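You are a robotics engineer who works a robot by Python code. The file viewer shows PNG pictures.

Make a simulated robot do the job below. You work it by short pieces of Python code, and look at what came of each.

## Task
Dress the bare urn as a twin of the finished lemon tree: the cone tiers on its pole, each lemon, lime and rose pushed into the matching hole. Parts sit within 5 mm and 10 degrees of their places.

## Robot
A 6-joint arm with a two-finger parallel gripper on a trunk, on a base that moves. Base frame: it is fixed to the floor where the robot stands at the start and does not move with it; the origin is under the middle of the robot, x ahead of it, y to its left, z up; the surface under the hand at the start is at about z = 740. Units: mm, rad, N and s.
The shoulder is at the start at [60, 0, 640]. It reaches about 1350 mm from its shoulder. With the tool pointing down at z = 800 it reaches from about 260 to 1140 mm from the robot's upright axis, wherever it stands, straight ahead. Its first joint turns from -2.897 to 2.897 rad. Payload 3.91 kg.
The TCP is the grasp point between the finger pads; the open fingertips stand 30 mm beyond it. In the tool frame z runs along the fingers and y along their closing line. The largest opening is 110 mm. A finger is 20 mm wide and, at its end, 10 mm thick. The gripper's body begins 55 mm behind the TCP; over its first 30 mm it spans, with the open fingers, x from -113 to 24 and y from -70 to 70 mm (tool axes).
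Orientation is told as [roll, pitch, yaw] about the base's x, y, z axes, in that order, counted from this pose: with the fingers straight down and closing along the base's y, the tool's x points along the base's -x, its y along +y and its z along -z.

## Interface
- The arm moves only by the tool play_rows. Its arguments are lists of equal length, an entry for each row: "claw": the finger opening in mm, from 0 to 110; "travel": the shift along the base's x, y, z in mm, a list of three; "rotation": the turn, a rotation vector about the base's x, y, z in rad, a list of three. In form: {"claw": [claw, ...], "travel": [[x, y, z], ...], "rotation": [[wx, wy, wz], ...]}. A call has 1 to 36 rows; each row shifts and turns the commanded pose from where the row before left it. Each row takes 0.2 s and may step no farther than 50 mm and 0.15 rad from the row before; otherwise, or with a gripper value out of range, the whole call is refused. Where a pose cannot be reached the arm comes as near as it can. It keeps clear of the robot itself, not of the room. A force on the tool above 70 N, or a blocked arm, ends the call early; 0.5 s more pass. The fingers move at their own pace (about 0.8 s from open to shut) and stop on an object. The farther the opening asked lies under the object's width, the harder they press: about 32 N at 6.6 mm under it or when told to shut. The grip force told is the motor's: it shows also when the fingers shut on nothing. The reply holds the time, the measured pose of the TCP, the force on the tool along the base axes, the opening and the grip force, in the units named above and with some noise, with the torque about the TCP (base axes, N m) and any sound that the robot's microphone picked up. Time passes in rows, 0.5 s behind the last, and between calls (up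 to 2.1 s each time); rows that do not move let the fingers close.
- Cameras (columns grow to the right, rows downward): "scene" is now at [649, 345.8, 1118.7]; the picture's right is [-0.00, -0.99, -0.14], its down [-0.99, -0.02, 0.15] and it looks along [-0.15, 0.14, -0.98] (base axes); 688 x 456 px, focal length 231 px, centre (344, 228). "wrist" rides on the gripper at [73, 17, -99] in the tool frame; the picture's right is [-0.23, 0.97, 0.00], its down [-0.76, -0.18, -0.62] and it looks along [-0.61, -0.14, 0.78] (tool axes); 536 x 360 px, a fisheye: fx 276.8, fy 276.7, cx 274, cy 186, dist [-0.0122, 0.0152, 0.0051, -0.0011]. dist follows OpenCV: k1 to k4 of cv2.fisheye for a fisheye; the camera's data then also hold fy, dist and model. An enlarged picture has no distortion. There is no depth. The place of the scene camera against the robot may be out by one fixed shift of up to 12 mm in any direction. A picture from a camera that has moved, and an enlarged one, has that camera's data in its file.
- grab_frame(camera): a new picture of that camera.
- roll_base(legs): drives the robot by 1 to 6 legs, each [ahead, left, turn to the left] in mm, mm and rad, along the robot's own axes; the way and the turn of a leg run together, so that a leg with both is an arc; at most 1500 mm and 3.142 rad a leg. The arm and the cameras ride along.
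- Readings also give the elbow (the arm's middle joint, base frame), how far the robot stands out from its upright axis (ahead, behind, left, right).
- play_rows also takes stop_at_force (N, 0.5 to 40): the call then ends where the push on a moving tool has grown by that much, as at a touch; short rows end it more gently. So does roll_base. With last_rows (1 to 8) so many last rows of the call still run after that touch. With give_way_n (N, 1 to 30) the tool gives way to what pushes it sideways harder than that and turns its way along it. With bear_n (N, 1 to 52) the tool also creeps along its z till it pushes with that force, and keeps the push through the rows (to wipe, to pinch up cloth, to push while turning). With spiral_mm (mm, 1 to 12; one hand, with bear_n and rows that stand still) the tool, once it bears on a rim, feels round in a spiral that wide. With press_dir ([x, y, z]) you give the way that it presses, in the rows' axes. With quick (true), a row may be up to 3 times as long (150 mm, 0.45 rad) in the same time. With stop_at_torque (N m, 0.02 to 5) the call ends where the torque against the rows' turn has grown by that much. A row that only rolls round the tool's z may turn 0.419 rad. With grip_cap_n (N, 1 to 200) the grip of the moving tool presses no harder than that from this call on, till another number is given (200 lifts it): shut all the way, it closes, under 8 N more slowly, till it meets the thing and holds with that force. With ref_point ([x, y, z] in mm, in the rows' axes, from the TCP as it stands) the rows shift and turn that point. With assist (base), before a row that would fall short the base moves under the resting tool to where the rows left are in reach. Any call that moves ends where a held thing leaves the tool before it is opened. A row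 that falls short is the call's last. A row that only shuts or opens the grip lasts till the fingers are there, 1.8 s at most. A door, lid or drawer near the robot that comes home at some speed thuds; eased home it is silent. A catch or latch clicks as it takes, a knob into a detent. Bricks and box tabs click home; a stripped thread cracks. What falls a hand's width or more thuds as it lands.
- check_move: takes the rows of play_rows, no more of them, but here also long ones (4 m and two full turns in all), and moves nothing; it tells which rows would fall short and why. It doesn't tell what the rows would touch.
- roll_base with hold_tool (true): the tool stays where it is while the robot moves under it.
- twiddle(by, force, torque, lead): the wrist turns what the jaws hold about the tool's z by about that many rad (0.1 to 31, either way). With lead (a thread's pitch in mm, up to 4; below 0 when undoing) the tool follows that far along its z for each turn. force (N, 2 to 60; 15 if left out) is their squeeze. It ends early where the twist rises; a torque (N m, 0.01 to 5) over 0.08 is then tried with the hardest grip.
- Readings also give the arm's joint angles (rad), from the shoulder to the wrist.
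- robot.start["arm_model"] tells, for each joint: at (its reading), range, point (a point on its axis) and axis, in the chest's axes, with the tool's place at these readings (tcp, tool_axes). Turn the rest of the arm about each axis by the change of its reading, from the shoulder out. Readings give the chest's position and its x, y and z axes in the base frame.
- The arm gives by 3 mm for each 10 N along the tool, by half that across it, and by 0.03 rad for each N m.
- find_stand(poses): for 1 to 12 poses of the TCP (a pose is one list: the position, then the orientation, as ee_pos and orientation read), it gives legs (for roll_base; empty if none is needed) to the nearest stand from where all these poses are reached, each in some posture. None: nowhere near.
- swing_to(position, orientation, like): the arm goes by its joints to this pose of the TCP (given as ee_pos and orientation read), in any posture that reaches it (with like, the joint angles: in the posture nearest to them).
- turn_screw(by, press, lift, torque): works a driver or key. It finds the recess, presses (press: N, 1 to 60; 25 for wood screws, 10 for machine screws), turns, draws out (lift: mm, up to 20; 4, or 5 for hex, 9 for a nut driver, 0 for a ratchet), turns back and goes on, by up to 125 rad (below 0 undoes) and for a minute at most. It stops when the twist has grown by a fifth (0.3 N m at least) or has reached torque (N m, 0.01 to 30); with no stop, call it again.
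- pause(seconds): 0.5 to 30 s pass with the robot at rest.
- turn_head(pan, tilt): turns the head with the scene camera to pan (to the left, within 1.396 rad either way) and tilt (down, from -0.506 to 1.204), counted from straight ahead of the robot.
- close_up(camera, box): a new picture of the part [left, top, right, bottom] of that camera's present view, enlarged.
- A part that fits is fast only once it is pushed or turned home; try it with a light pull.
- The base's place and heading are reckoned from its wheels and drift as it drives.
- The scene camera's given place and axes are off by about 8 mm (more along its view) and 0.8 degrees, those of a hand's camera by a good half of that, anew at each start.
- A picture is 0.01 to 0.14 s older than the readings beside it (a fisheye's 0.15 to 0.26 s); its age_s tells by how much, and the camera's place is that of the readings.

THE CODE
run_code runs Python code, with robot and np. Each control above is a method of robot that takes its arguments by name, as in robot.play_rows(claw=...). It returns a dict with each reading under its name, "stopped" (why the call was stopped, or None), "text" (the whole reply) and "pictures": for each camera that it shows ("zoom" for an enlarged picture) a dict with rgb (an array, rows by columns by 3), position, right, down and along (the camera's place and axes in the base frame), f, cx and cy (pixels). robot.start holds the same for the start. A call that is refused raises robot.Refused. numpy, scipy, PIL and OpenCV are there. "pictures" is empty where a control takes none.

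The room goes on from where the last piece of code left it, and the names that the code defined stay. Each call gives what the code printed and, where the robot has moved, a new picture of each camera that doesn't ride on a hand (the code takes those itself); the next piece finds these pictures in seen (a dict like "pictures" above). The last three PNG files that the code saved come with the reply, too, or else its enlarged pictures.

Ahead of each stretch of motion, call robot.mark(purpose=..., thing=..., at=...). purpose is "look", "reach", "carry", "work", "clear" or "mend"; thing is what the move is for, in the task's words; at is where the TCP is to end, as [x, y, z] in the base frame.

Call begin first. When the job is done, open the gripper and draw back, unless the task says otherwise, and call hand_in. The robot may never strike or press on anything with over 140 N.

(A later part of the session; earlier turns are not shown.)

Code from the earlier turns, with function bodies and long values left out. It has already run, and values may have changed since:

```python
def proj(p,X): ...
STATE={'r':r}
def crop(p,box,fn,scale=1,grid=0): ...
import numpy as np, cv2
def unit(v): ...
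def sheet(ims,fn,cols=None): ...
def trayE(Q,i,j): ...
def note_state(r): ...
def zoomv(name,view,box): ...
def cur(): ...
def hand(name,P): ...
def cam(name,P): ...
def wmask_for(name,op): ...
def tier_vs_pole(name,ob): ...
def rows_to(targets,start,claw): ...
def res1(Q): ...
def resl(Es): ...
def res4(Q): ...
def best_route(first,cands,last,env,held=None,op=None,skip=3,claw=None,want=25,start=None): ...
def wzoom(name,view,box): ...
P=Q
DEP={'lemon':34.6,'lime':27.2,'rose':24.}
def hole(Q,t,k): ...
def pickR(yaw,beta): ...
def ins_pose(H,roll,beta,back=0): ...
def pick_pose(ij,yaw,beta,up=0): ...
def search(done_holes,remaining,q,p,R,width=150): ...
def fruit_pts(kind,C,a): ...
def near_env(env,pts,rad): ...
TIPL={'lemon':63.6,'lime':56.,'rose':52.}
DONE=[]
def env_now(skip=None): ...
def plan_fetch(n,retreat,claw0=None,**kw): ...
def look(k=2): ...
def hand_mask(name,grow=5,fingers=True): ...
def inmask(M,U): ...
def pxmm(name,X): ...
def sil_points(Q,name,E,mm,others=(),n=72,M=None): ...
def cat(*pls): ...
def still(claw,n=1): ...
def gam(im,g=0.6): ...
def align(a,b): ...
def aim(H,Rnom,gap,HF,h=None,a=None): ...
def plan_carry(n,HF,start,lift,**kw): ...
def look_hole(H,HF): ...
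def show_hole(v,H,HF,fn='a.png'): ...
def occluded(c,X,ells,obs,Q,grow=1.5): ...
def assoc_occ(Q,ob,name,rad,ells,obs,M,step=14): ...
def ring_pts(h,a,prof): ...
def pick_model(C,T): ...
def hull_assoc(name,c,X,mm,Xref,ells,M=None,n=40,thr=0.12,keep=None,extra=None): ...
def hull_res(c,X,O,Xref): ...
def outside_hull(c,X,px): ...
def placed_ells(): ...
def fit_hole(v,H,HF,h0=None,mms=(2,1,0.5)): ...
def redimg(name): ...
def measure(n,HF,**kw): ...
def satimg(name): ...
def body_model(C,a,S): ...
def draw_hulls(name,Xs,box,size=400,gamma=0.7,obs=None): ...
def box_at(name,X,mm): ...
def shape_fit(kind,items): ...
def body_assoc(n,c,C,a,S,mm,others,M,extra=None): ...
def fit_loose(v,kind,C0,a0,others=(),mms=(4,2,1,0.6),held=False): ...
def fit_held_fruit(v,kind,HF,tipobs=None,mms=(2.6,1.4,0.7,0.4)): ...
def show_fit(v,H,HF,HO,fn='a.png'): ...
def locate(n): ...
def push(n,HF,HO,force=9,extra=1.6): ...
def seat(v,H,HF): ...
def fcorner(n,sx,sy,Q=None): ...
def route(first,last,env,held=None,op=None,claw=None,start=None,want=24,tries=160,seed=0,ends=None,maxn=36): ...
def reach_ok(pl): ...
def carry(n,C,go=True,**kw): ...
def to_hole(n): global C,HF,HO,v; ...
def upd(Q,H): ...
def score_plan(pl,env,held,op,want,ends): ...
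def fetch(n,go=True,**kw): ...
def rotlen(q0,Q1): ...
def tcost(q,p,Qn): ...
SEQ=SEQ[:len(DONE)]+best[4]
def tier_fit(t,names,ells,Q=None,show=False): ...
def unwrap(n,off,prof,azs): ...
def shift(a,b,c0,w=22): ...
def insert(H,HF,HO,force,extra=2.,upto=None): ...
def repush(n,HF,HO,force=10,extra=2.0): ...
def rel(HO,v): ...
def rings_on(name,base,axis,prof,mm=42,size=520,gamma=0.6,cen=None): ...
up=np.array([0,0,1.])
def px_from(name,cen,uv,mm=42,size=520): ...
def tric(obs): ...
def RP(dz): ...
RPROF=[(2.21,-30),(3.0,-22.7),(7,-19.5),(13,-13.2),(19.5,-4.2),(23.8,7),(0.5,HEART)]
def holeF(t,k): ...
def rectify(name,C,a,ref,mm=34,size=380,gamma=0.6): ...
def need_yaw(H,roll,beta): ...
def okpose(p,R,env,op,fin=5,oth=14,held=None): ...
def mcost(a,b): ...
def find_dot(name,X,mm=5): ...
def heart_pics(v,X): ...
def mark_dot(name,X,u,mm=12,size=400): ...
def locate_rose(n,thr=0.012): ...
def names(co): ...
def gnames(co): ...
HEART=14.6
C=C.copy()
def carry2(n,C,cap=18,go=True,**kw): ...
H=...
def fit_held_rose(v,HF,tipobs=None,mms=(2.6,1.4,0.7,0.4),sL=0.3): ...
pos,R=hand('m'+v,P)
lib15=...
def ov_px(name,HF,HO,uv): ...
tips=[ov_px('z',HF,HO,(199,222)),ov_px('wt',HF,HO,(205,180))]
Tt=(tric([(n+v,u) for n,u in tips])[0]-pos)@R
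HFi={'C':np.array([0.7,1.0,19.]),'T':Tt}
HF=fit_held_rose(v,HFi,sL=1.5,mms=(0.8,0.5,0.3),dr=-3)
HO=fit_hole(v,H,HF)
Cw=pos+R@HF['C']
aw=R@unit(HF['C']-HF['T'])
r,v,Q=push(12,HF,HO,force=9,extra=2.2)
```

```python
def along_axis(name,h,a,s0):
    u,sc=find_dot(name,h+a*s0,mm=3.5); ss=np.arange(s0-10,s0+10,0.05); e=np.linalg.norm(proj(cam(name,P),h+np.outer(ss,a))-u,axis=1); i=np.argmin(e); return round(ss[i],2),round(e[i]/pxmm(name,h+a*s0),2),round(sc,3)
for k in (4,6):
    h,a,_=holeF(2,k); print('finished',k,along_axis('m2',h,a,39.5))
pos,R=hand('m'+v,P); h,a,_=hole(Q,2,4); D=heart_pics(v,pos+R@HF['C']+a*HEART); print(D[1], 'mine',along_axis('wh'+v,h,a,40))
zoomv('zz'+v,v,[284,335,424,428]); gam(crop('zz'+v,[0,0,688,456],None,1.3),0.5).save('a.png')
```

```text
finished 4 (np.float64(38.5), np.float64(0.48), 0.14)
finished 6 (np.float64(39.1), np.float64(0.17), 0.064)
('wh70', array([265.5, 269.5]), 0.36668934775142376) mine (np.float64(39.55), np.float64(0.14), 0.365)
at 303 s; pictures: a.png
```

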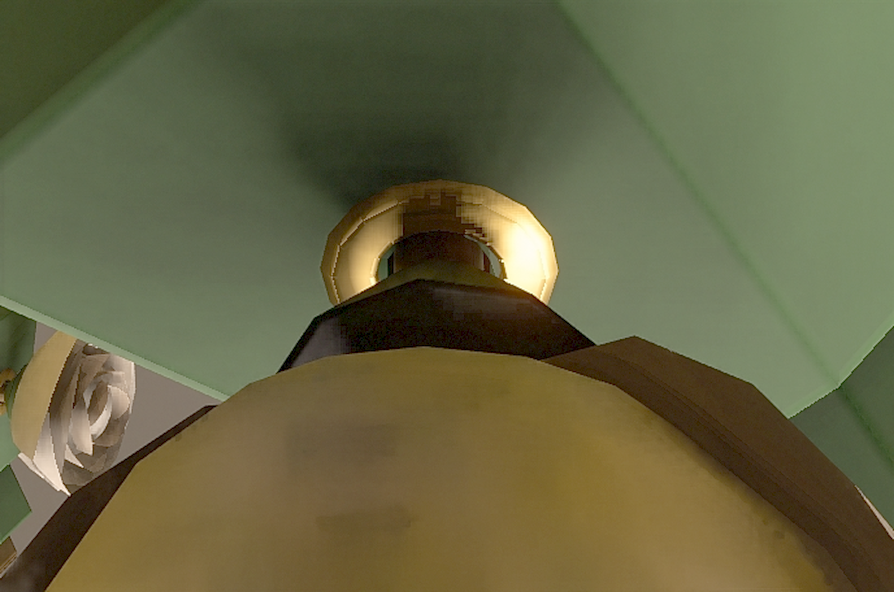

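```python
TIPL['rose']=55.5; DEP['rose']=25.0
def measure_rose(n,HF,**kw):
    H=SEQ[n][1][0]; v=look_hole(H,HF); HF=fit_held_rose(v,HF,dr=-3,**kw); HO=fit_hole(v,H,HF); show_fit(v,H,HF,HO); return v,HF,HO
def rose_to_hole(n):
    global v,C,HF,HO
    if not fetch(n): return False
    v,C=locate_rose(n)
    if np.linalg.norm(C-trayE(P,*SEQ[n][0][0])[0])>4.5: print('far off'); return False
    HF=carry2(n,C)
    if HF is None: return False
    v,HF,HO=measure_rose(n,HF); return True
DONE.append(H); upd(Q,H)
print(rose_to_hole(13))
```

```text
route rows 20 worst [0.2, 'sideways', '', 2, 0.8] margin,q6,dq,len (0.38, 0.91, 0.16, 737) vias [[380.0, 404.0, 1038.0]] C
t 309.1 pos [434.3, 70.9, 852.0] F [0.3, -0.1, -0.5] M [-0.02, 0.0, 0.01] open 60.2 0.0 stop None err [ 1.2  0.  -2.3] [-0.001  0.001 -0.002]
   > mean force: [-0.01, -0.17, 0.13]
dots [('zh71', 0.352), ('wh71', 0.146)] heart [434.7  78.9 814.3] d [ 2.   0.  -0.3]
at grasp {'finger': 14.4, 'body': 38.3, 'wcam': 51.3, 'head': 87.2}
route rows 24 worst [0.8, 'held', 'tier2', 20, 10.2] margin,q6,dq,len (0.08, 1.43, 0.1, 906) vias [[493.0, 709.0, 1082.0]] C
t 311.5 pos [434.3, 72.1, 816.2] F [-1.0, 0.1, 0.1] M [-0.03, -0.02, 0.01] open 46.6 16.1 stop None err [-1.2  0.8  0.2] [-0.005  0.003 -0.003]
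   > mean force: [0.12, -0.12, -0.24]
t 317.9 pos [341.2, 809.7, 1071.6] F [-0.2, 0.0, -0.6] M [-0.01, 0.0, -0.01] open 46.6 15.4 stop None err [ 0.2  2.8 -0.4] [-0.002  0.001 -0.004]
   > mean force: [-0.16, -0.15, -0.26]
held C [ 0.08  1.31 17.61] T [24.59  1.26 67.34] moved [ 1.13  1.26 -0.96] L [55.44] n [13, 71] [] med [1.9, 1.1]
tier d [ 0.8  0.7 -0.9] yaw +0.5 n [78, 114] ring d [-0.05 -0.2  -0.4 ] n [20, 45] med [3.8, 1.1]
gap 9.9 side [-1.41 -0.87  0.73] = 1.81 mm, angle 1.3 deg
True
at 318 s; pictures: scene, loc.png, a.png
```

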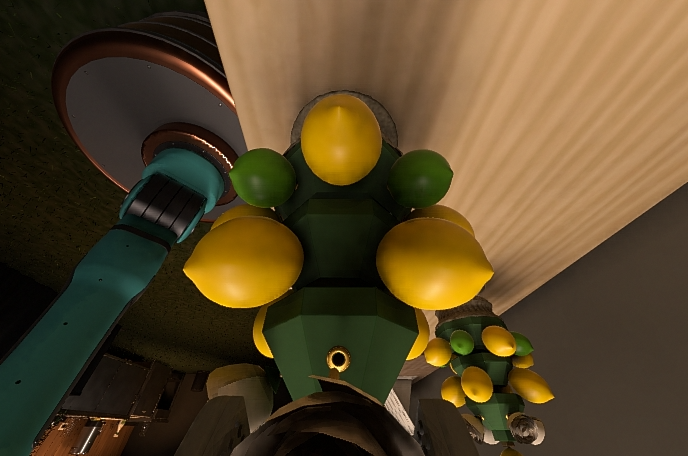

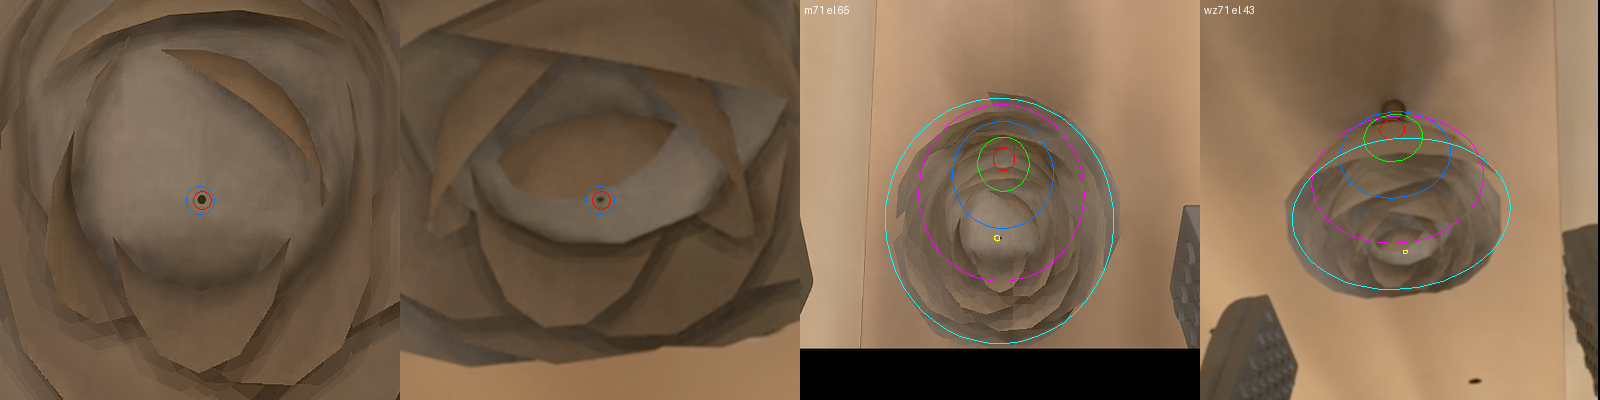

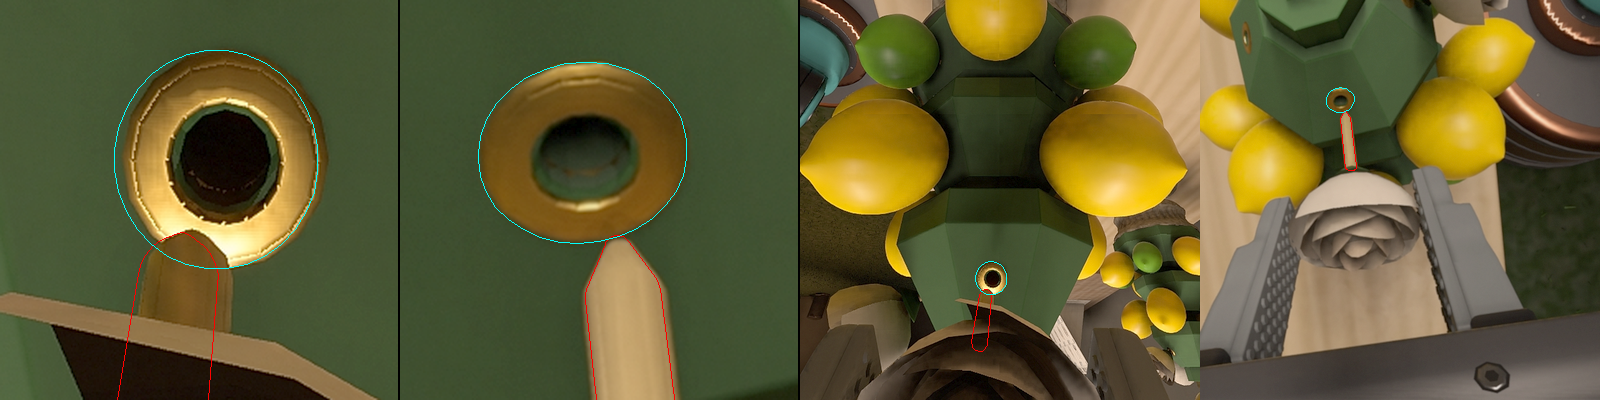

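```python
H=SEQ[13][1][0]; upd(HO['Q'],H); r,v,Q=push(13,HF,HO,force=9,extra=1.8)
```

```text
t 320.7 pos [349.8, 777.9, 1051.7] F [-1.5, 1.3, 0.8] M [-0.04, 0.03, -0.03] open 46.6 15.5 stop stopped in row 9: the force on the tool changed by as much as was asked; the commanded pose now lies on the row's line, as far along as the tool got err [-1.2  1.9  3.8] [-0.004 -0.    -0.002]
   > stopped in row 9: the force on the tool changed by as much as was asked; the commanded pose now lies on the row's line, as far along as the tool got
depth 28.4 of 30.5 Fax 1.8 unturn 0.0
SEAT centre 25.3 off the face (model 25.0), side 0.8; tier d [-0.4  0.9  0.8] yaw -0.4 [78, 130]
at 321 s; pictures: scene, b.png
```

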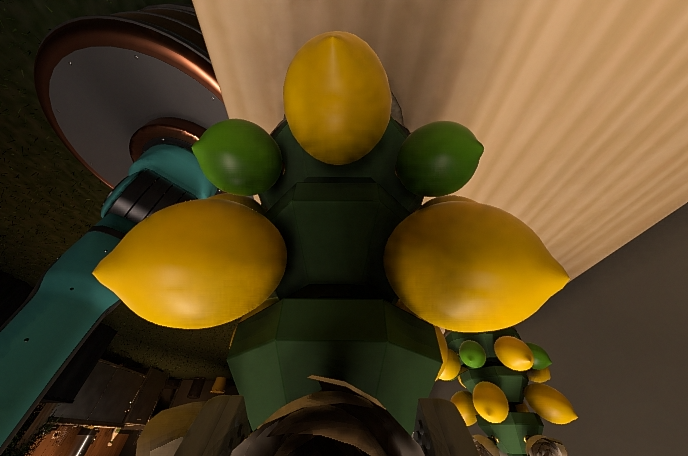

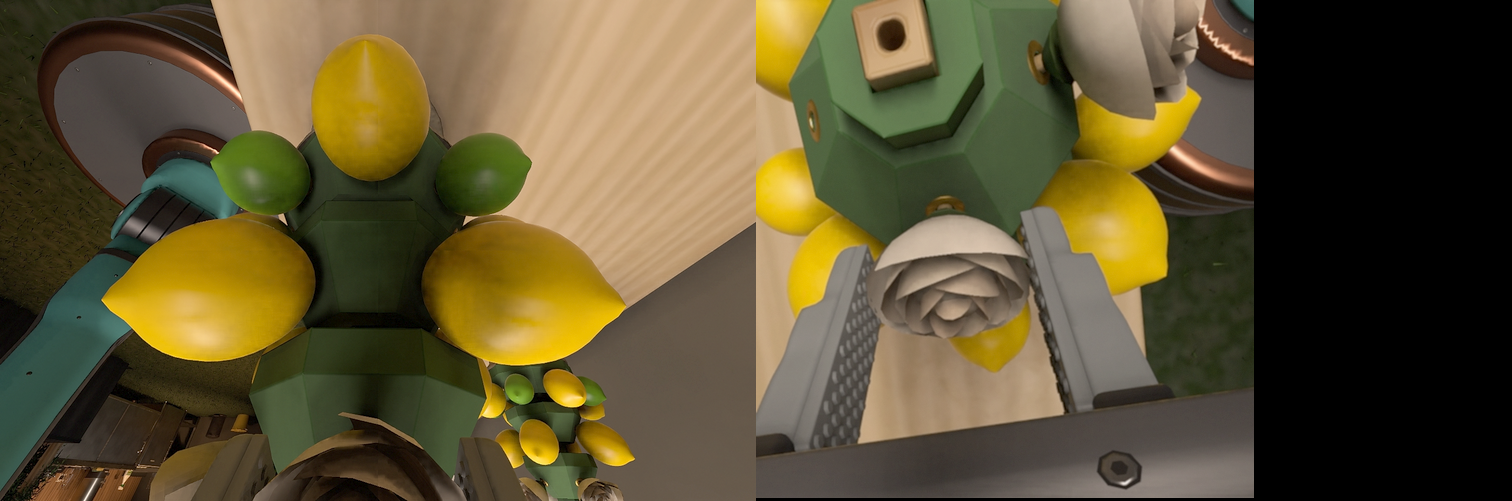

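```python
h,a,_=hole(Q,2,4); u=proj(cam('w'+v,P),h+a*15)[0]; wzoom('wq'+v,v,[u[0]-65,max(0,u[1]-65),u[0]+65,max(0,u[1]-65)+130])
RP2=[(6,-25),(2.21,-25+2),(7,-19.5),(13,-13.2),(19.5,-4.2),(23.8,7),(0.5,HEART)]
ims=[rings_on('wq'+v,h+a*25,a,RP2,cen=h+a*14,mm=28,size=500)]
for n,k in (('m2',4),('m2',6),('s1',6)):
    h,a,_=holeF(2,k); ims.append(rings_on(n,h+a*25,a,RP2,cen=h+a*14,mm=28,size=500))
sheet(ims,'a.png',4)
```

```text
at 321 s; pictures: a.png
```

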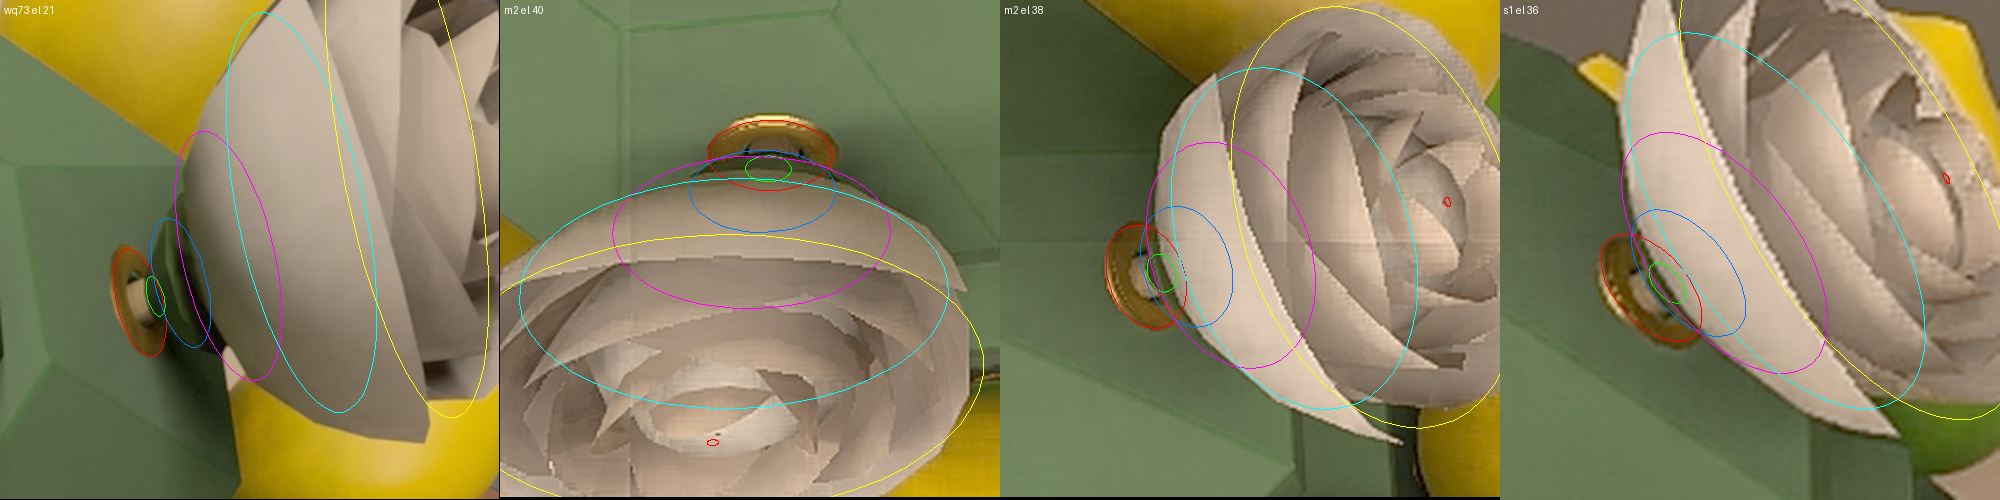

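```python
DONE.append(H); upd(Q,H)
print(rose_to_hole(14))
```

```text
route rows 26 worst [0.0, 'sideways', '', 3, 1.0] margin,q6,dq,len (0.1, 0.79, 0.14, 956) vias [[372.0, 490.0, 1119.0]] C
t 327.5 pos [602.7, 32.2, 852.0] F [-0.4, 1.5, 1.0] M [0.01, -0.03, 0.01] open 59.4 0.0 stop None err [ 0.  -2.5 -0.7] [-0.004  0.002  0.001]
   > mean force: [0.16, 0.09, 0.07]
dots [('zh74', 0.535), ('wh74', 0.11)] heart [616.1  36.9 813.8] d [ 2.3 -0.3 -0.8]
at grasp {'finger': 13.5, 'body': 29.1, 'wcam': 30.8, 'head': 84.5}
route rows 21 worst [3.0, 'held', "(1, 7, 'lemon')", 17, 25.2] margin,q6,dq,len (0.11, 0.73, 0.12, 803) vias [[490.0, 440.0, 1026.0]] C
t 329.6 pos [604.9, 36.0, 812.5] F [0.0, 0.2, 1.3] M [0.0, -0.02, 0.01] open 46.9 15.8 stop None err [-0.4  1.1 -1.4] [ 0.003 -0.005  0.001]
   > mean force: [0.07, -0.21, -0.23]
t 335.5 pos [455.8, 736.5, 1072.3] F [-0.2, -0.2, 0.2] M [0.04, 0.0, 0.01] open 46.9 18.5 stop None err [ 0.2  2.5 -1. ] [ 0.001 -0.004  0.002]
   > mean force: [0.09, 0.04, -0.21]
held C [-0.05  0.3  18.03] T [31.62  1.35 63.59] moved [-0.21  1.35  0.13] L [55.5] n [0, 40] [] med [1.9]
tier d [-0.3 -0.5 -1.2] yaw +0.7 n [64, 96] ring d [ 0.09 -0.23  0.56] n [0, 48] med [0.4]
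gap 7.8 side [ 0.01  3.55 -1.25] = 3.77 mm, angle 2.0 deg
True
at 335 s; pictures: scene, loc.png, a.png
```

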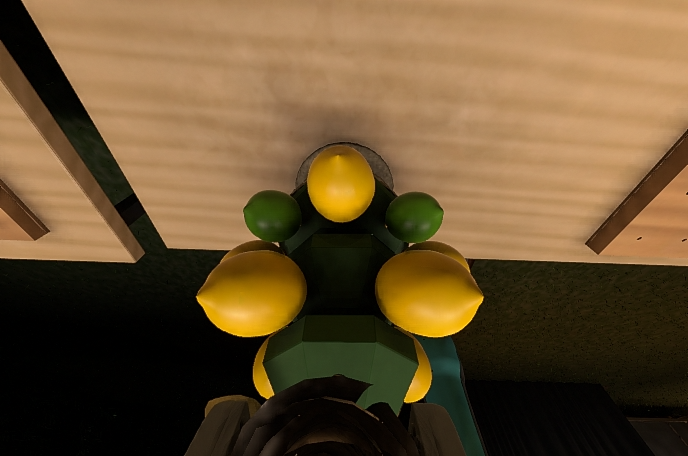

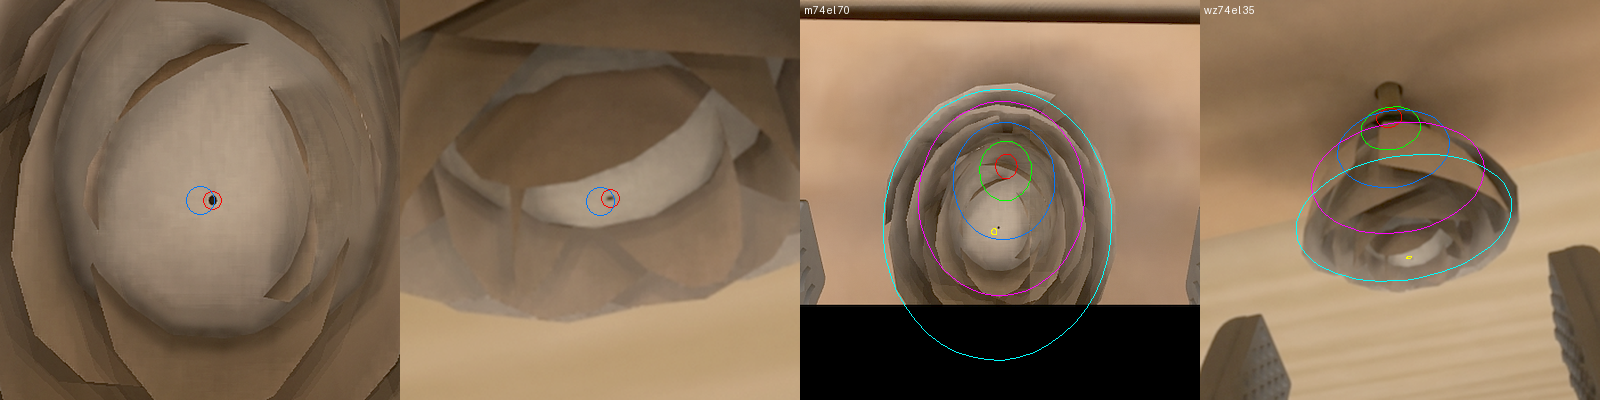

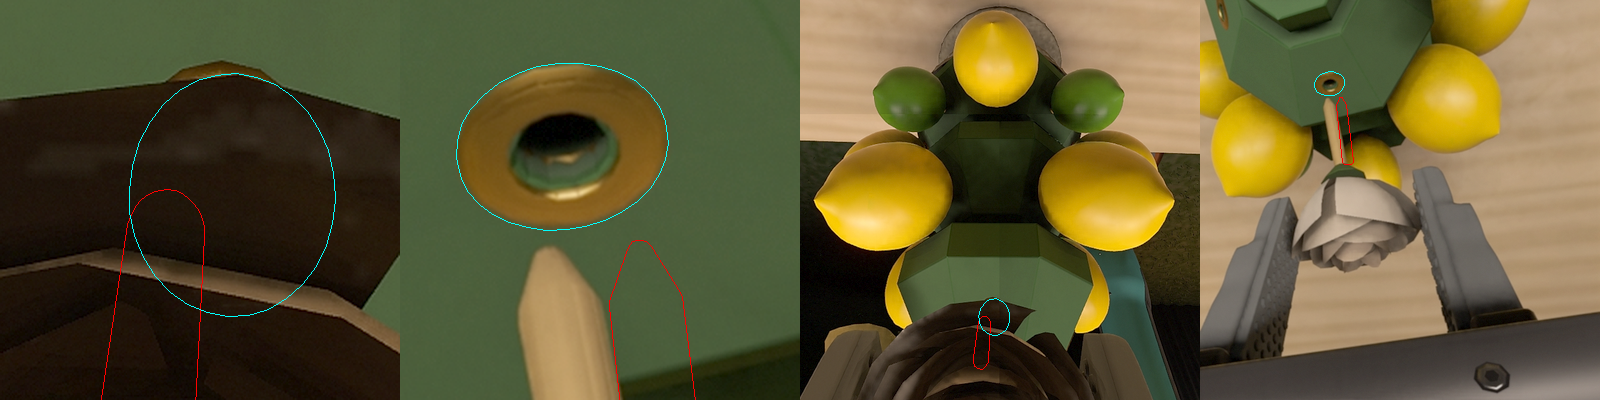

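```python
H=SEQ[14][1][0]
tip=ov_px('wt',HF,HO,(147,252))
HFa=fit_held_rose(v,STATE['HF'],tipobs=[tip],dr=-3,mms=(2,1.4,0.7,0.4))
r=note_state(robot.pause(seconds=0.5))
v,HF,HO=measure_rose(14,{'C':HFa['C'],'T':HFa['T']},mms=(1,0.6,0.4))
pos,R=hand('m'+v,P); Cw=pos+R@HF['C']; aw=R@unit(HF['C']-HF['T'])
sheet([rings_on(m,Cw,aw,RPROF[1:],cen=Cw-aw*12,mm=32,size=600) for m in('m'+v,'wz'+v)],'b.png',3)
```

```text
held C [ 0.52 -0.86 17.71] T [32.96 -3.86 62.67] moved [ 1.12 -3.86 -0.79] L [55.52] n [0, 77] [] med [1.2]
held C [-0.3  -2.43 16.53] T [34.86 -2.84 59.56] moved [ 1.9   1.02 -3.11] L [55.58] n [0, 70] ['wh76'] med [2.2, 12.1]
tier d [-0.4  0.7 -1.1] yaw -0.2 n [63, 95] ring d [-0.13  0.4   0.44] n [0, 44] med [0.4]
gap 9.1 side [-1.46 -2.33  2.79] = 3.92 mm, angle 4.0 deg
at 336 s; pictures: scene, a.png, b.png
```

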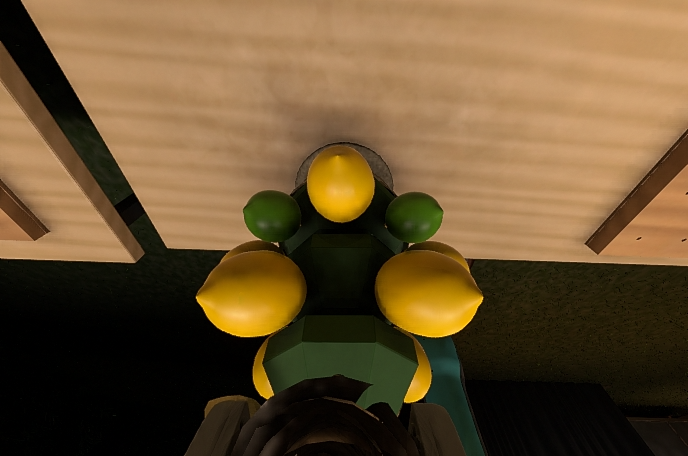

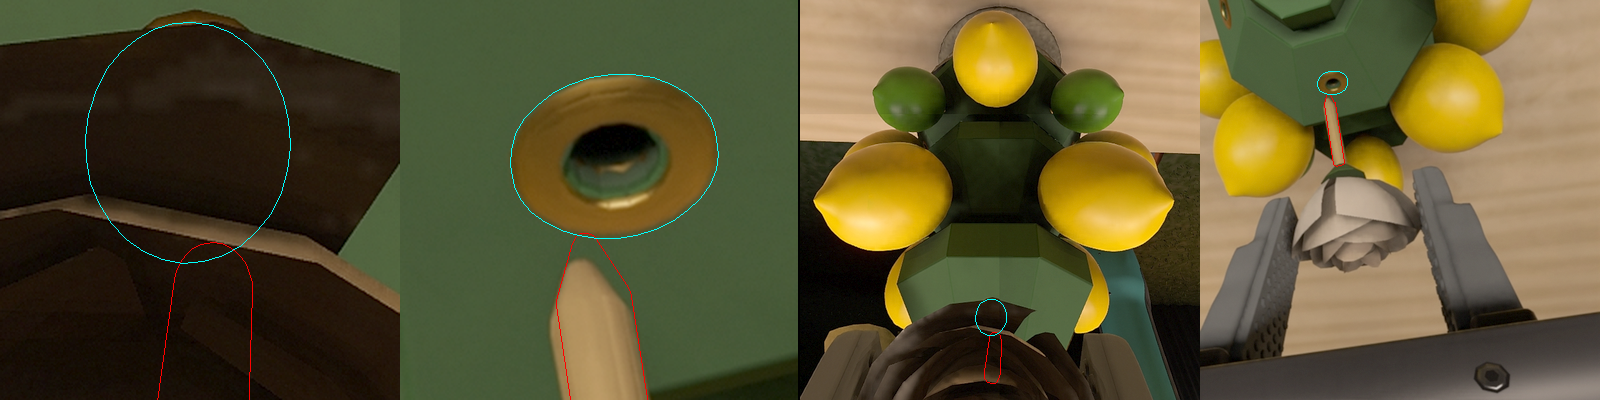

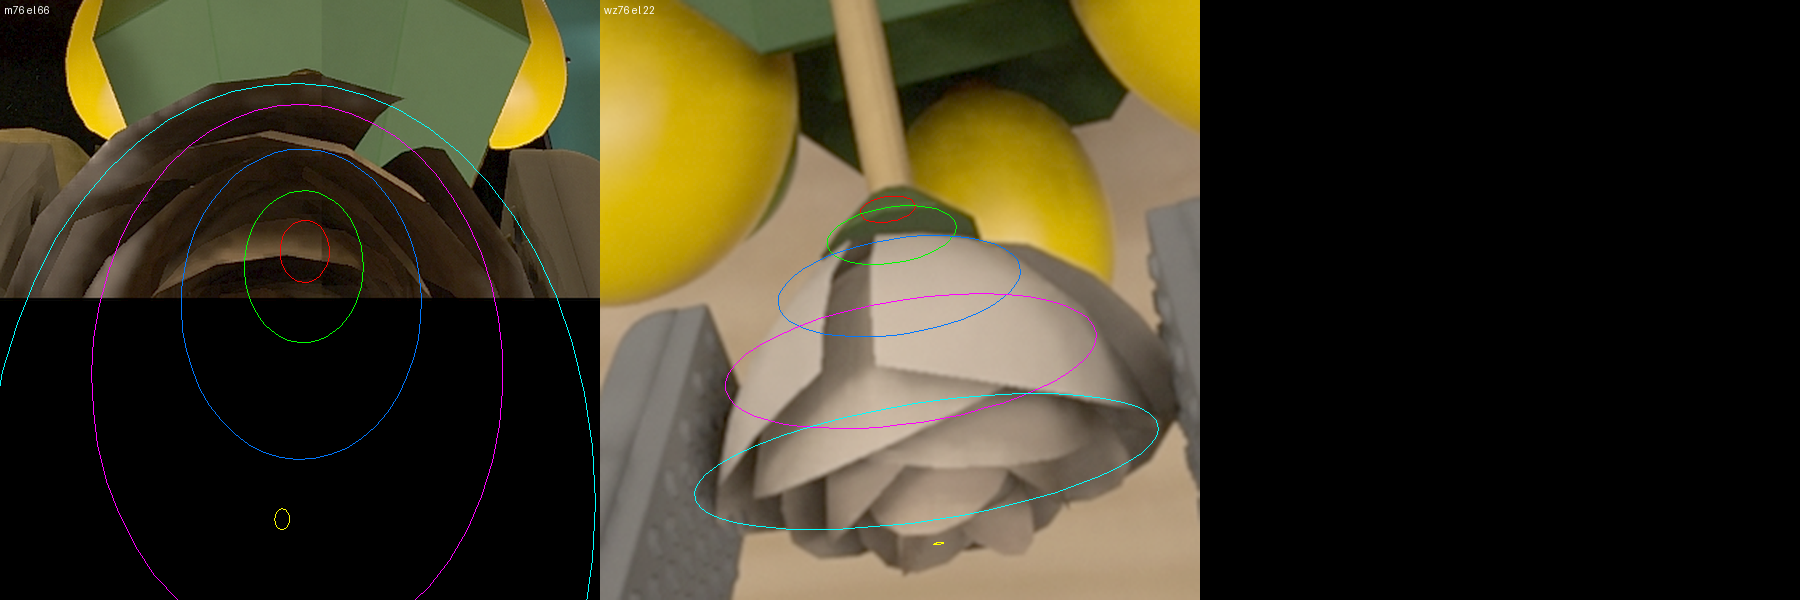

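```python
lib15=lib15.replace("dr=-1.0):","dr=-1.0,dots=True):").replace("if u is not None and s>0.08]","if dots and u is not None and s>0.15]")
open('lib15.py','w').write(lib15); exec(lib15)
HF=fit_held_rose(v,{'C':np.array([0.4,-0.5,17.7]),'T':np.array([33.3,-3.8,62.4])},dr=-3,dots=False,mms=(1,0.6,0.4)); HO=fit_hole(v,H,HF); show_fit(v,H,HF,HO)
pos,R=hand('m'+v,P); Cw=pos+R@HF['C']; aw=R@unit(HF['C']-HF['T'])
sheet([rings_on(m,Cw,aw,RPROF[1:],cen=Cw-aw*12,mm=32,size=600) for m in('m'+v,'wz'+v)],'b.png',3)
```

```text
held C [ 0.59 -1.38 17.15] T [32.91 -3.66 62.14] moved [-0.39  0.14 -0.26] L [55.44] n [0, 77] [] med [1.0]
tier d [-0.4  0.7 -1. ] yaw -0.2 n [63, 95] ring d [-0.14  0.39  0.42] n [0, 48] med [0.4]
gap 8.1 side [ 0.45 -2.73  0.26] = 2.78 mm, angle 2.3 deg
at 336 s; pictures: a.png, b.png
```

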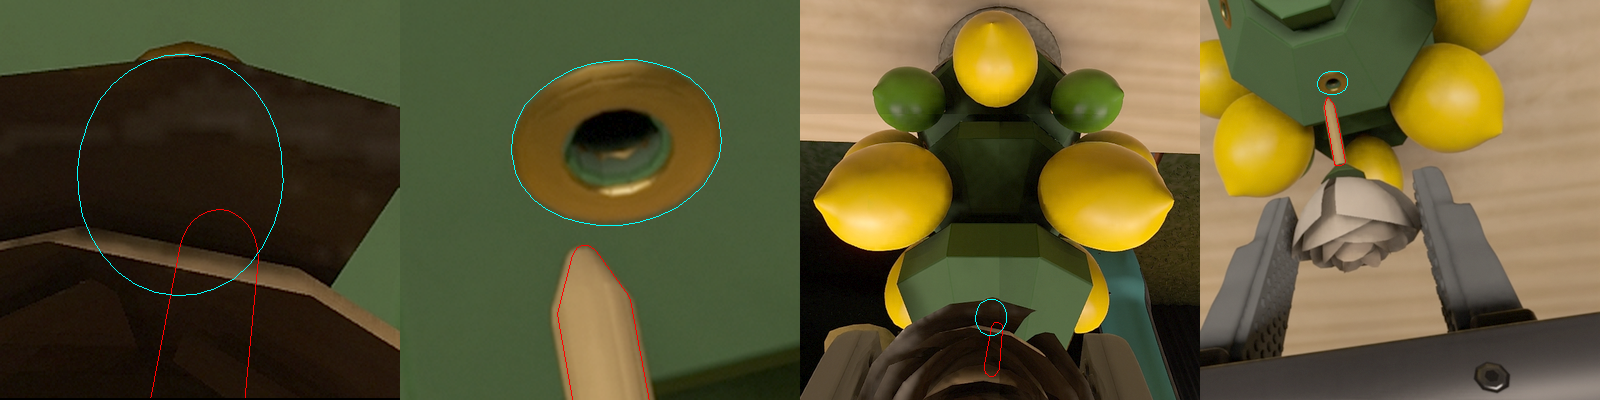

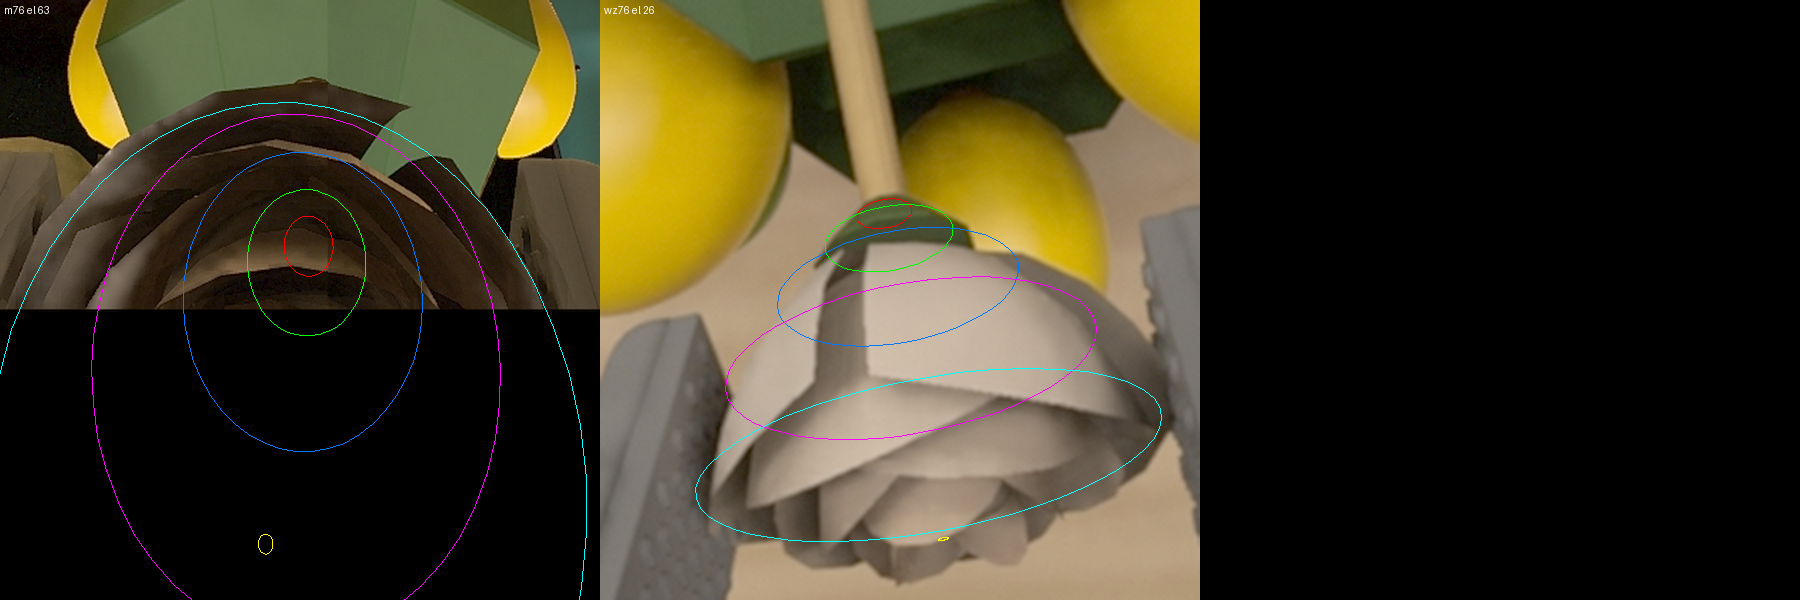

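```python
HO['h']=HO['h']+0.7*unit(HO['h']-cam('wt'+v,P)['position'])
upd(HO['Q'],H); r,v,Q=push(14,HF,HO,force=8,extra=1.5)
```

```text
t 338.9 pos [426.2, 728.1, 1050.0] F [0.2, 0.4, 1.3] M [0.01, 0.02, -0.02] open 46.9 18.6 stop stopped in row 10: the force on the tool changed by as much as was asked; the commanded pose now lies on the row's line, as far along as the tool got err [ 2.5 -0.8  1.3] [ 0.003  0.001 -0.004]
   > stopped in row 10: the force on the tool changed by as much as was asked; the commanded pose now lies on the row's line, as far along as the tool got
depth 29.4 of 30.5 Fax 1.0 unturn 0.0
SEAT centre 25.1 off the face (model 25.0), side 0.2; tier d [ 0.4  0.1 -0.9] yaw -0.1 [66, 125]
at 339 s; pictures: scene, b.png
```

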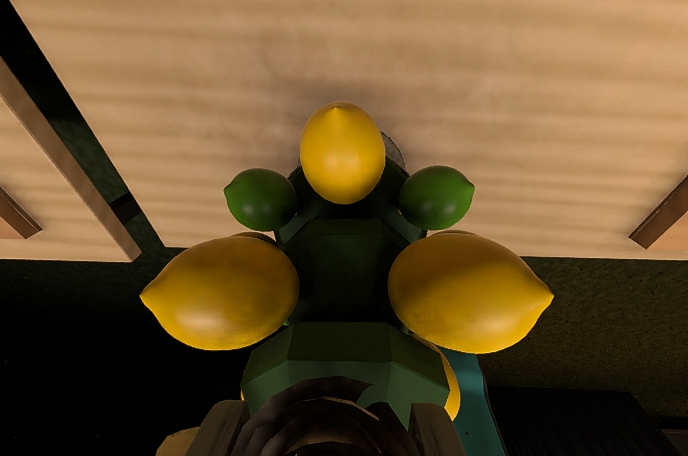

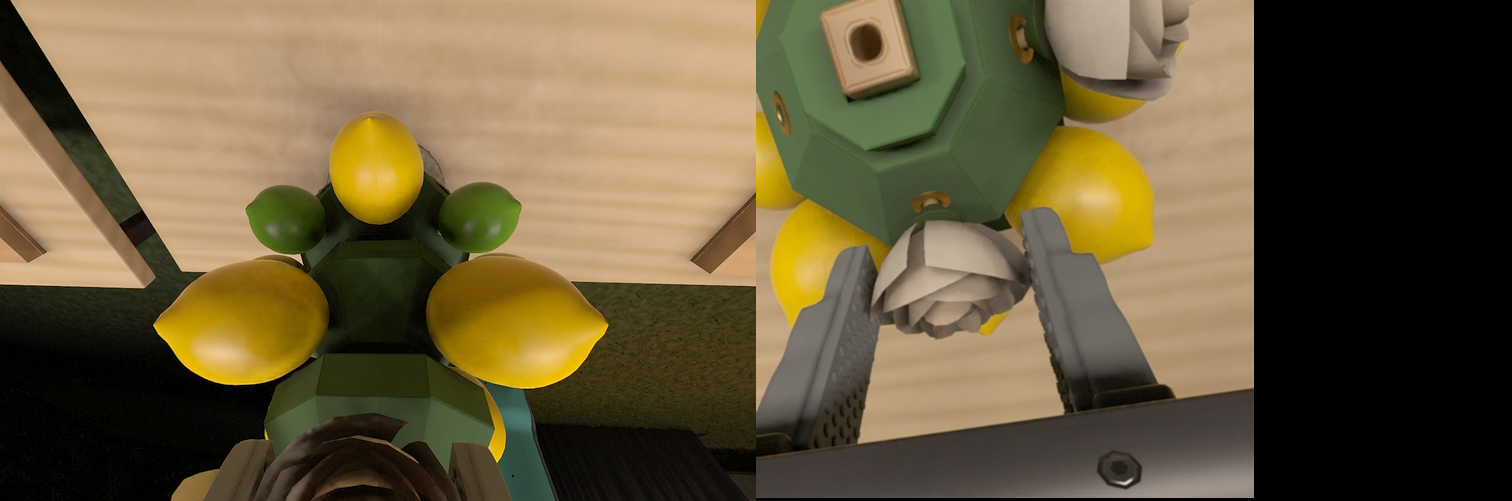

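```python
ht=hole(P,3,0)[0]+(Q['B3']-P['B3'])[:3]; u=proj(cam('w'+v,P),ht)[0]; wzoom('wtop',v,[u[0]-45,max(0,u[1]-45),u[0]+45,max(0,u[1]-45)+90]); Qtop=Q
rings_on('wtop',ht,up,[(3.0,0),(7.9,0)],cen=ht,mm=14,size=500).save('b.png')
DONE.append(H); upd(Q,H)
print(rose_to_hole(15))
```

```text
route rows 21 worst [0.0, 'sideways', '', 2, 1.0] margin,q6,dq,len (0.14, 1.19, 0.08, 798) vias [] C
t 344.7 pos [526.3, 21.2, 857.1] F [0.1, 0.0, -0.6] M [-0.03, 0.0, 0.02] open 60.0 0.1 stop None err [-2.9  0.4  1.1] [-0.003  0.009 -0.003]
   > mean force: [0.17, -0.04, -0.25]
dots [('zh78', 0.195), ('wh78', 0.278)] heart [530.8  22.5 813.3] d [ 0.6  1.2 -1.3]
at grasp {'finger': 16.5, 'body': 101.5, 'wcam': 129.6, 'head': 45.1}
route rows 18 worst [2.7, 'held', 'tray', 2, 4.7] margin,q6,dq,len (0.39, 1.12, 0.07, 682) vias [] C
t 346.9 pos [531.6, 20.9, 816.4] F [-0.7, 0.2, 2.0] M [-0.02, 0.04, 0.02] open 46.7 15.8 stop None err [ 1.1 -1.3 -0.3] [ 0.004 -0.003  0.002]
   > mean force: [-0.01, -0.11, 0.59]
t 352.1 pos [390.4, 614.0, 1066.9] F [0.7, -1.0, 0.1] M [0.01, 0.0, -0.01] open 46.7 15.3 stop None err [2.8 0.6 0.2] [ 0.    -0.005 -0.011]
   > mean force: [0.05, 0.17, -0.12]
held C [-0.71 -0.96 18.77] T [-5.87 -0.73 74.09] moved [-5.87 -0.73  0.59] L [55.55] n [74, 0] ['wh79'] med [0.7, 0.1]
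tier d [ 1.  -0.4 -0.3] yaw -0.4 n [101, 102] ring d [ 0.25  0.49 -0.11] n [39, 23] med [0.3, 0.6]
gap 6.7 side [ 2.65 -2.6  -4.46] = 5.80 mm, angle 5.4 deg
True
at 352 s; pictures: scene, b.png, loc.png, a.png
```

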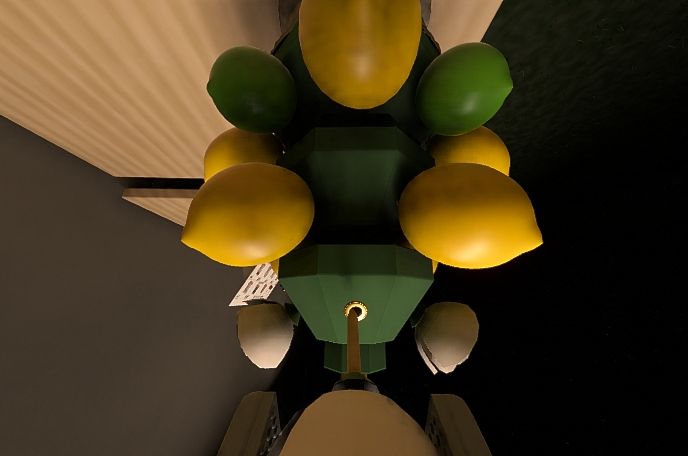

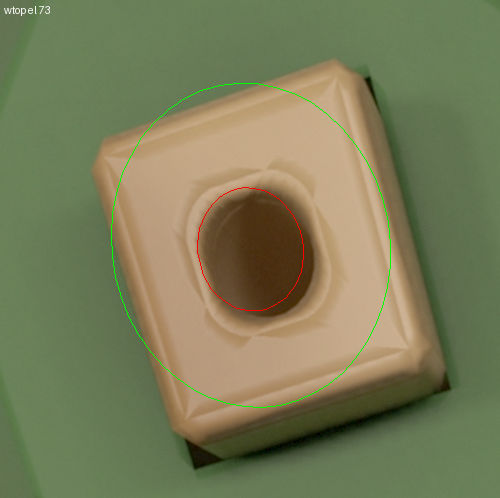

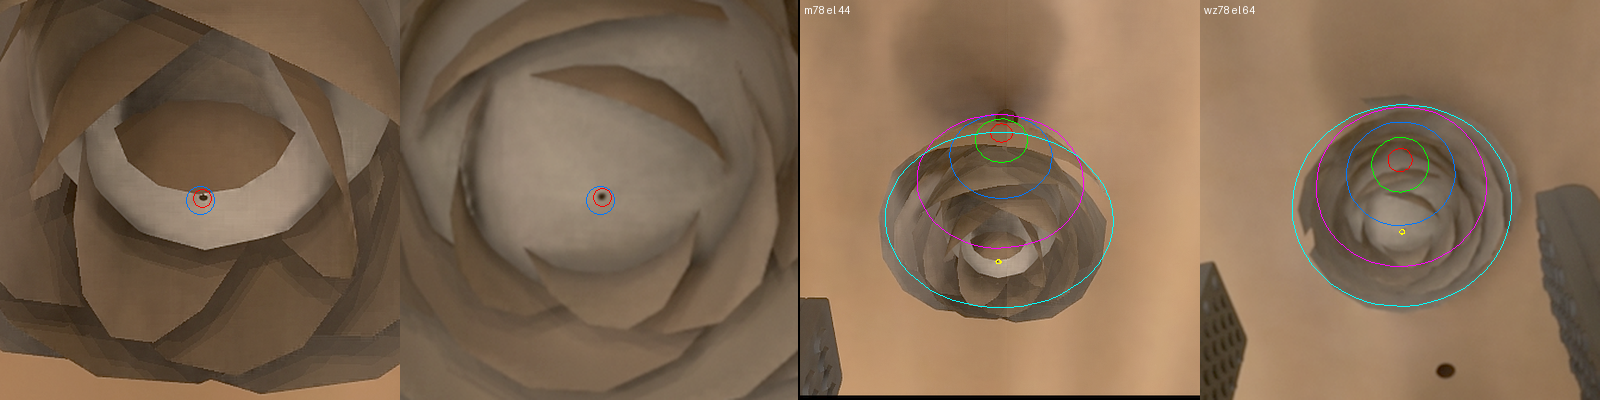

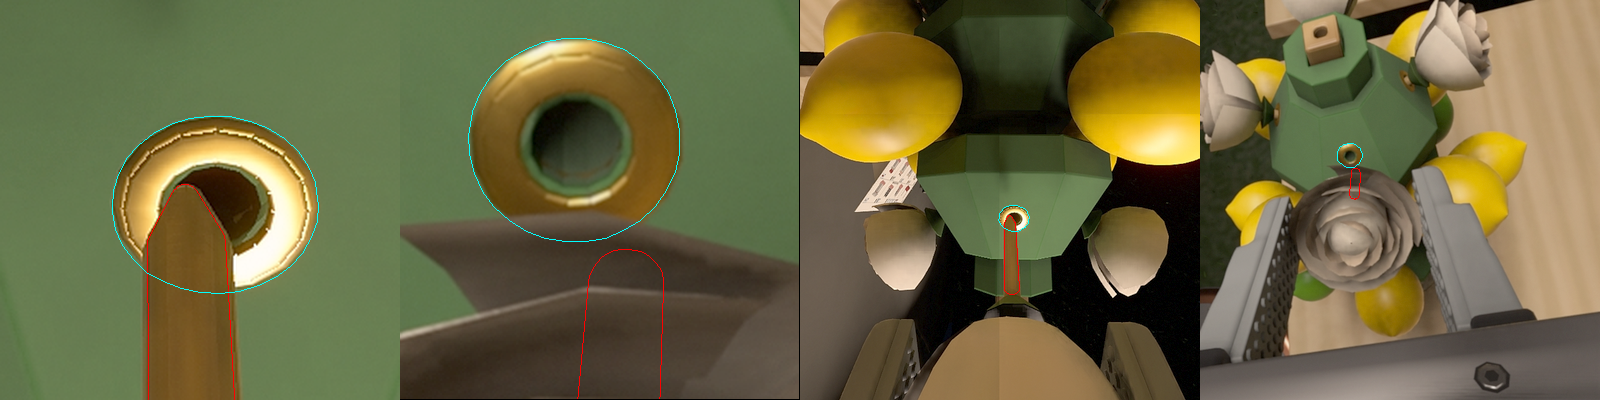

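```python
H=SEQ[15][1][0]
HF12={'C':np.array([1.38,1.,18.09]),'T':np.array([0.68,0.85,73.63])}
RP3=[(2.21,-25),(7.5,-20.5),(13,-13.2)]
ims=[]
for vv,F_ in(('69',HF12),(v,HF)):
    pos,R=hand('m'+vv,P); Cw=pos+R@F_['C']; aw=R@unit(F_['C']-F_['T']); ims.append(rings_on('m'+vv,Cw,aw,RP3+[(2.21,-51.9)],cen=Cw-aw*36,mm=19,size=760,gamma=0.45))
sheet(ims,'a.png',2)
```

```text
at 352 s; pictures: a.png
```

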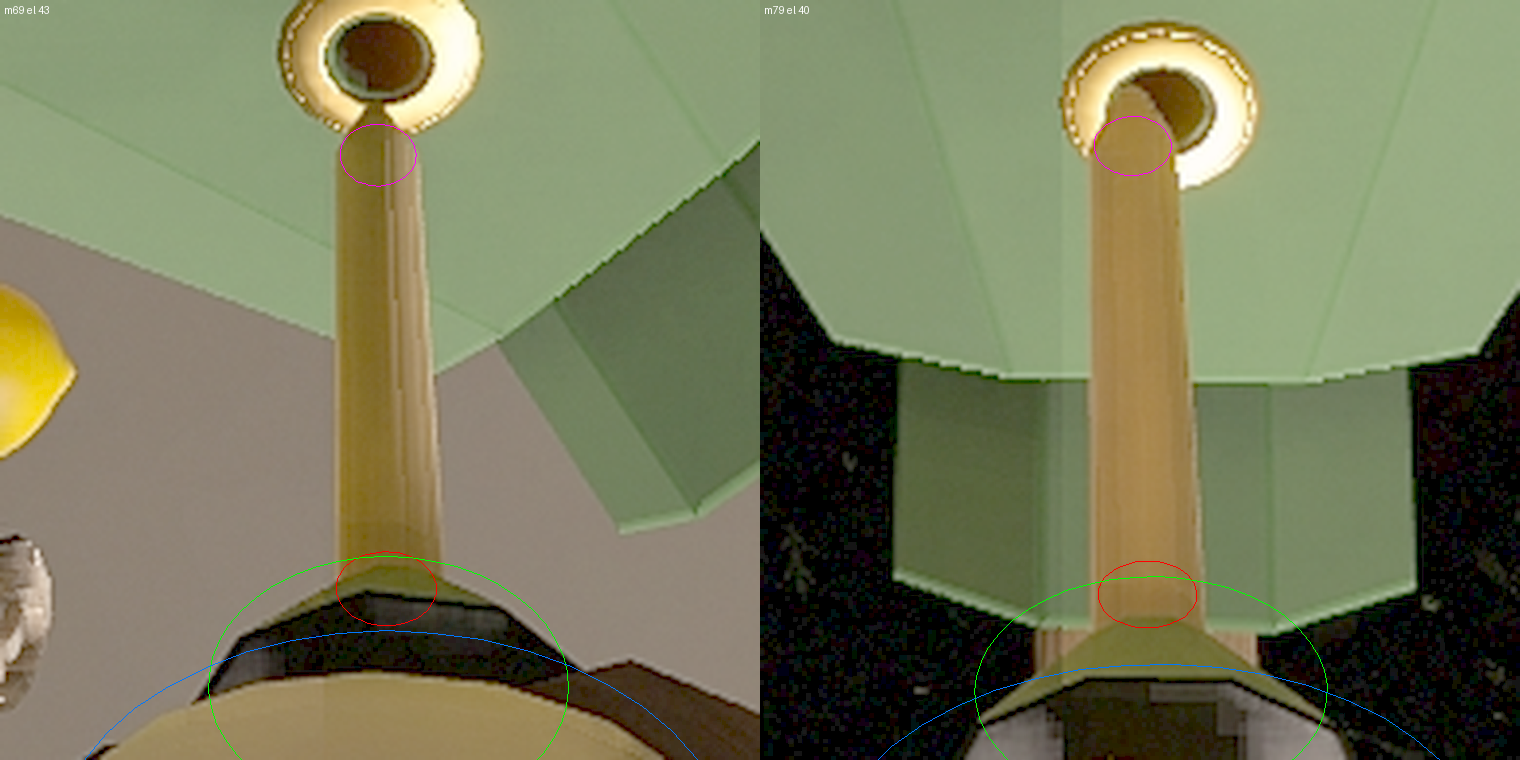

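```python
def crop_px(vv,F_,uv):
    pos,R=hand('m'+vv,P); Cw=pos+R@F_['C']; aw=R@unit(F_['C']-F_['T']); return px_from('m'+vv,Cw-aw*36,uv,mm=19,size=760)
def far_edge(name,Cw,aw,r,z):
    U=proj(cam(name,P),ring_pts(Cw,aw,[(r,z)])); return U[np.argmin(U[:,1])]
# calibrate the calyx' visible edge on the first rose
u12=crop_px('69',HF12,(386,565)); pos,R=hand('m69',P); Cw=pos+R@HF12['C']; aw=R@unit(HF12['C']-HF12['T'])
zs=np.arange(-27,-20,0.05); zj=zs[np.argmin([abs(far_edge('m69',Cw,aw,2.4,z)[1]-u12[1]) for z in zs])]; print('junction z',zj)
u15=crop_px(v,HF,(1148-760,620)); pos,R=hand('m'+v,P)
tipu=proj(cam('z'+v,P),pos+R@HF['T'])[0]; hu=HF['D'][0][1]
def sol(sC):
    from scipy.optimize import least_squares
    def f(x):
        Ct=x[:3]; d=unit(np.array([x[3],x[4],1])); Cw=pos+R@Ct; aw=-R@d
        return np.concatenate([(proj(cam('z'+v,P),Cw-aw*55.5)[0]-tipu)/pxmm('z'+v,Cw-aw*55)/0.1,(proj(cam('wh'+v,P),Cw+aw*HEART)[0]-hu)/pxmm('wh'+v,Cw)/0.15,
            (far_edge('m'+v,Cw,aw,2.4,zj)-u15)/pxmm('m'+v,Cw-aw*25)/np.array([1.,0.15]),(Ct-[0,0,18])/sC])
    o=least_squares(f,[0,0,18,0,0],diff_step=None); x=o.x; d=unit(np.array([x[3],x[4],1])); print(sC,'C',x[:3].round(2),'T',(x[:3]+55.5*d).round(2),'res',o.fun.round(1)); return {'C':x[:3],'T':x[:3]+55.5*d}
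for s_ in (0.7,2,20): HFb=sol(s_)
```

```text
junction z -24.24999999999996
0.7 C [ 0.12 -0.61 16.58] T [-7.85 -0.65 71.51] res [-0.   0.1  0.1 -0.2 -0.4 -0.5  0.2 -0.9 -2. ]
2 C [ 0.13 -0.61 16.5 ] T [-7.94 -0.65 71.41] res [ 0.   0.  -0.  -0.  -0.4 -0.1  0.1 -0.3 -0.8]
20 C [ 0.13 -0.61 16.49] T [-7.95 -0.65 71.4 ] res [ 0.   0.  -0.   0.  -0.4 -0.   0.  -0.  -0.1]
at 352 s; pictures: none, as the robot has not moved
```

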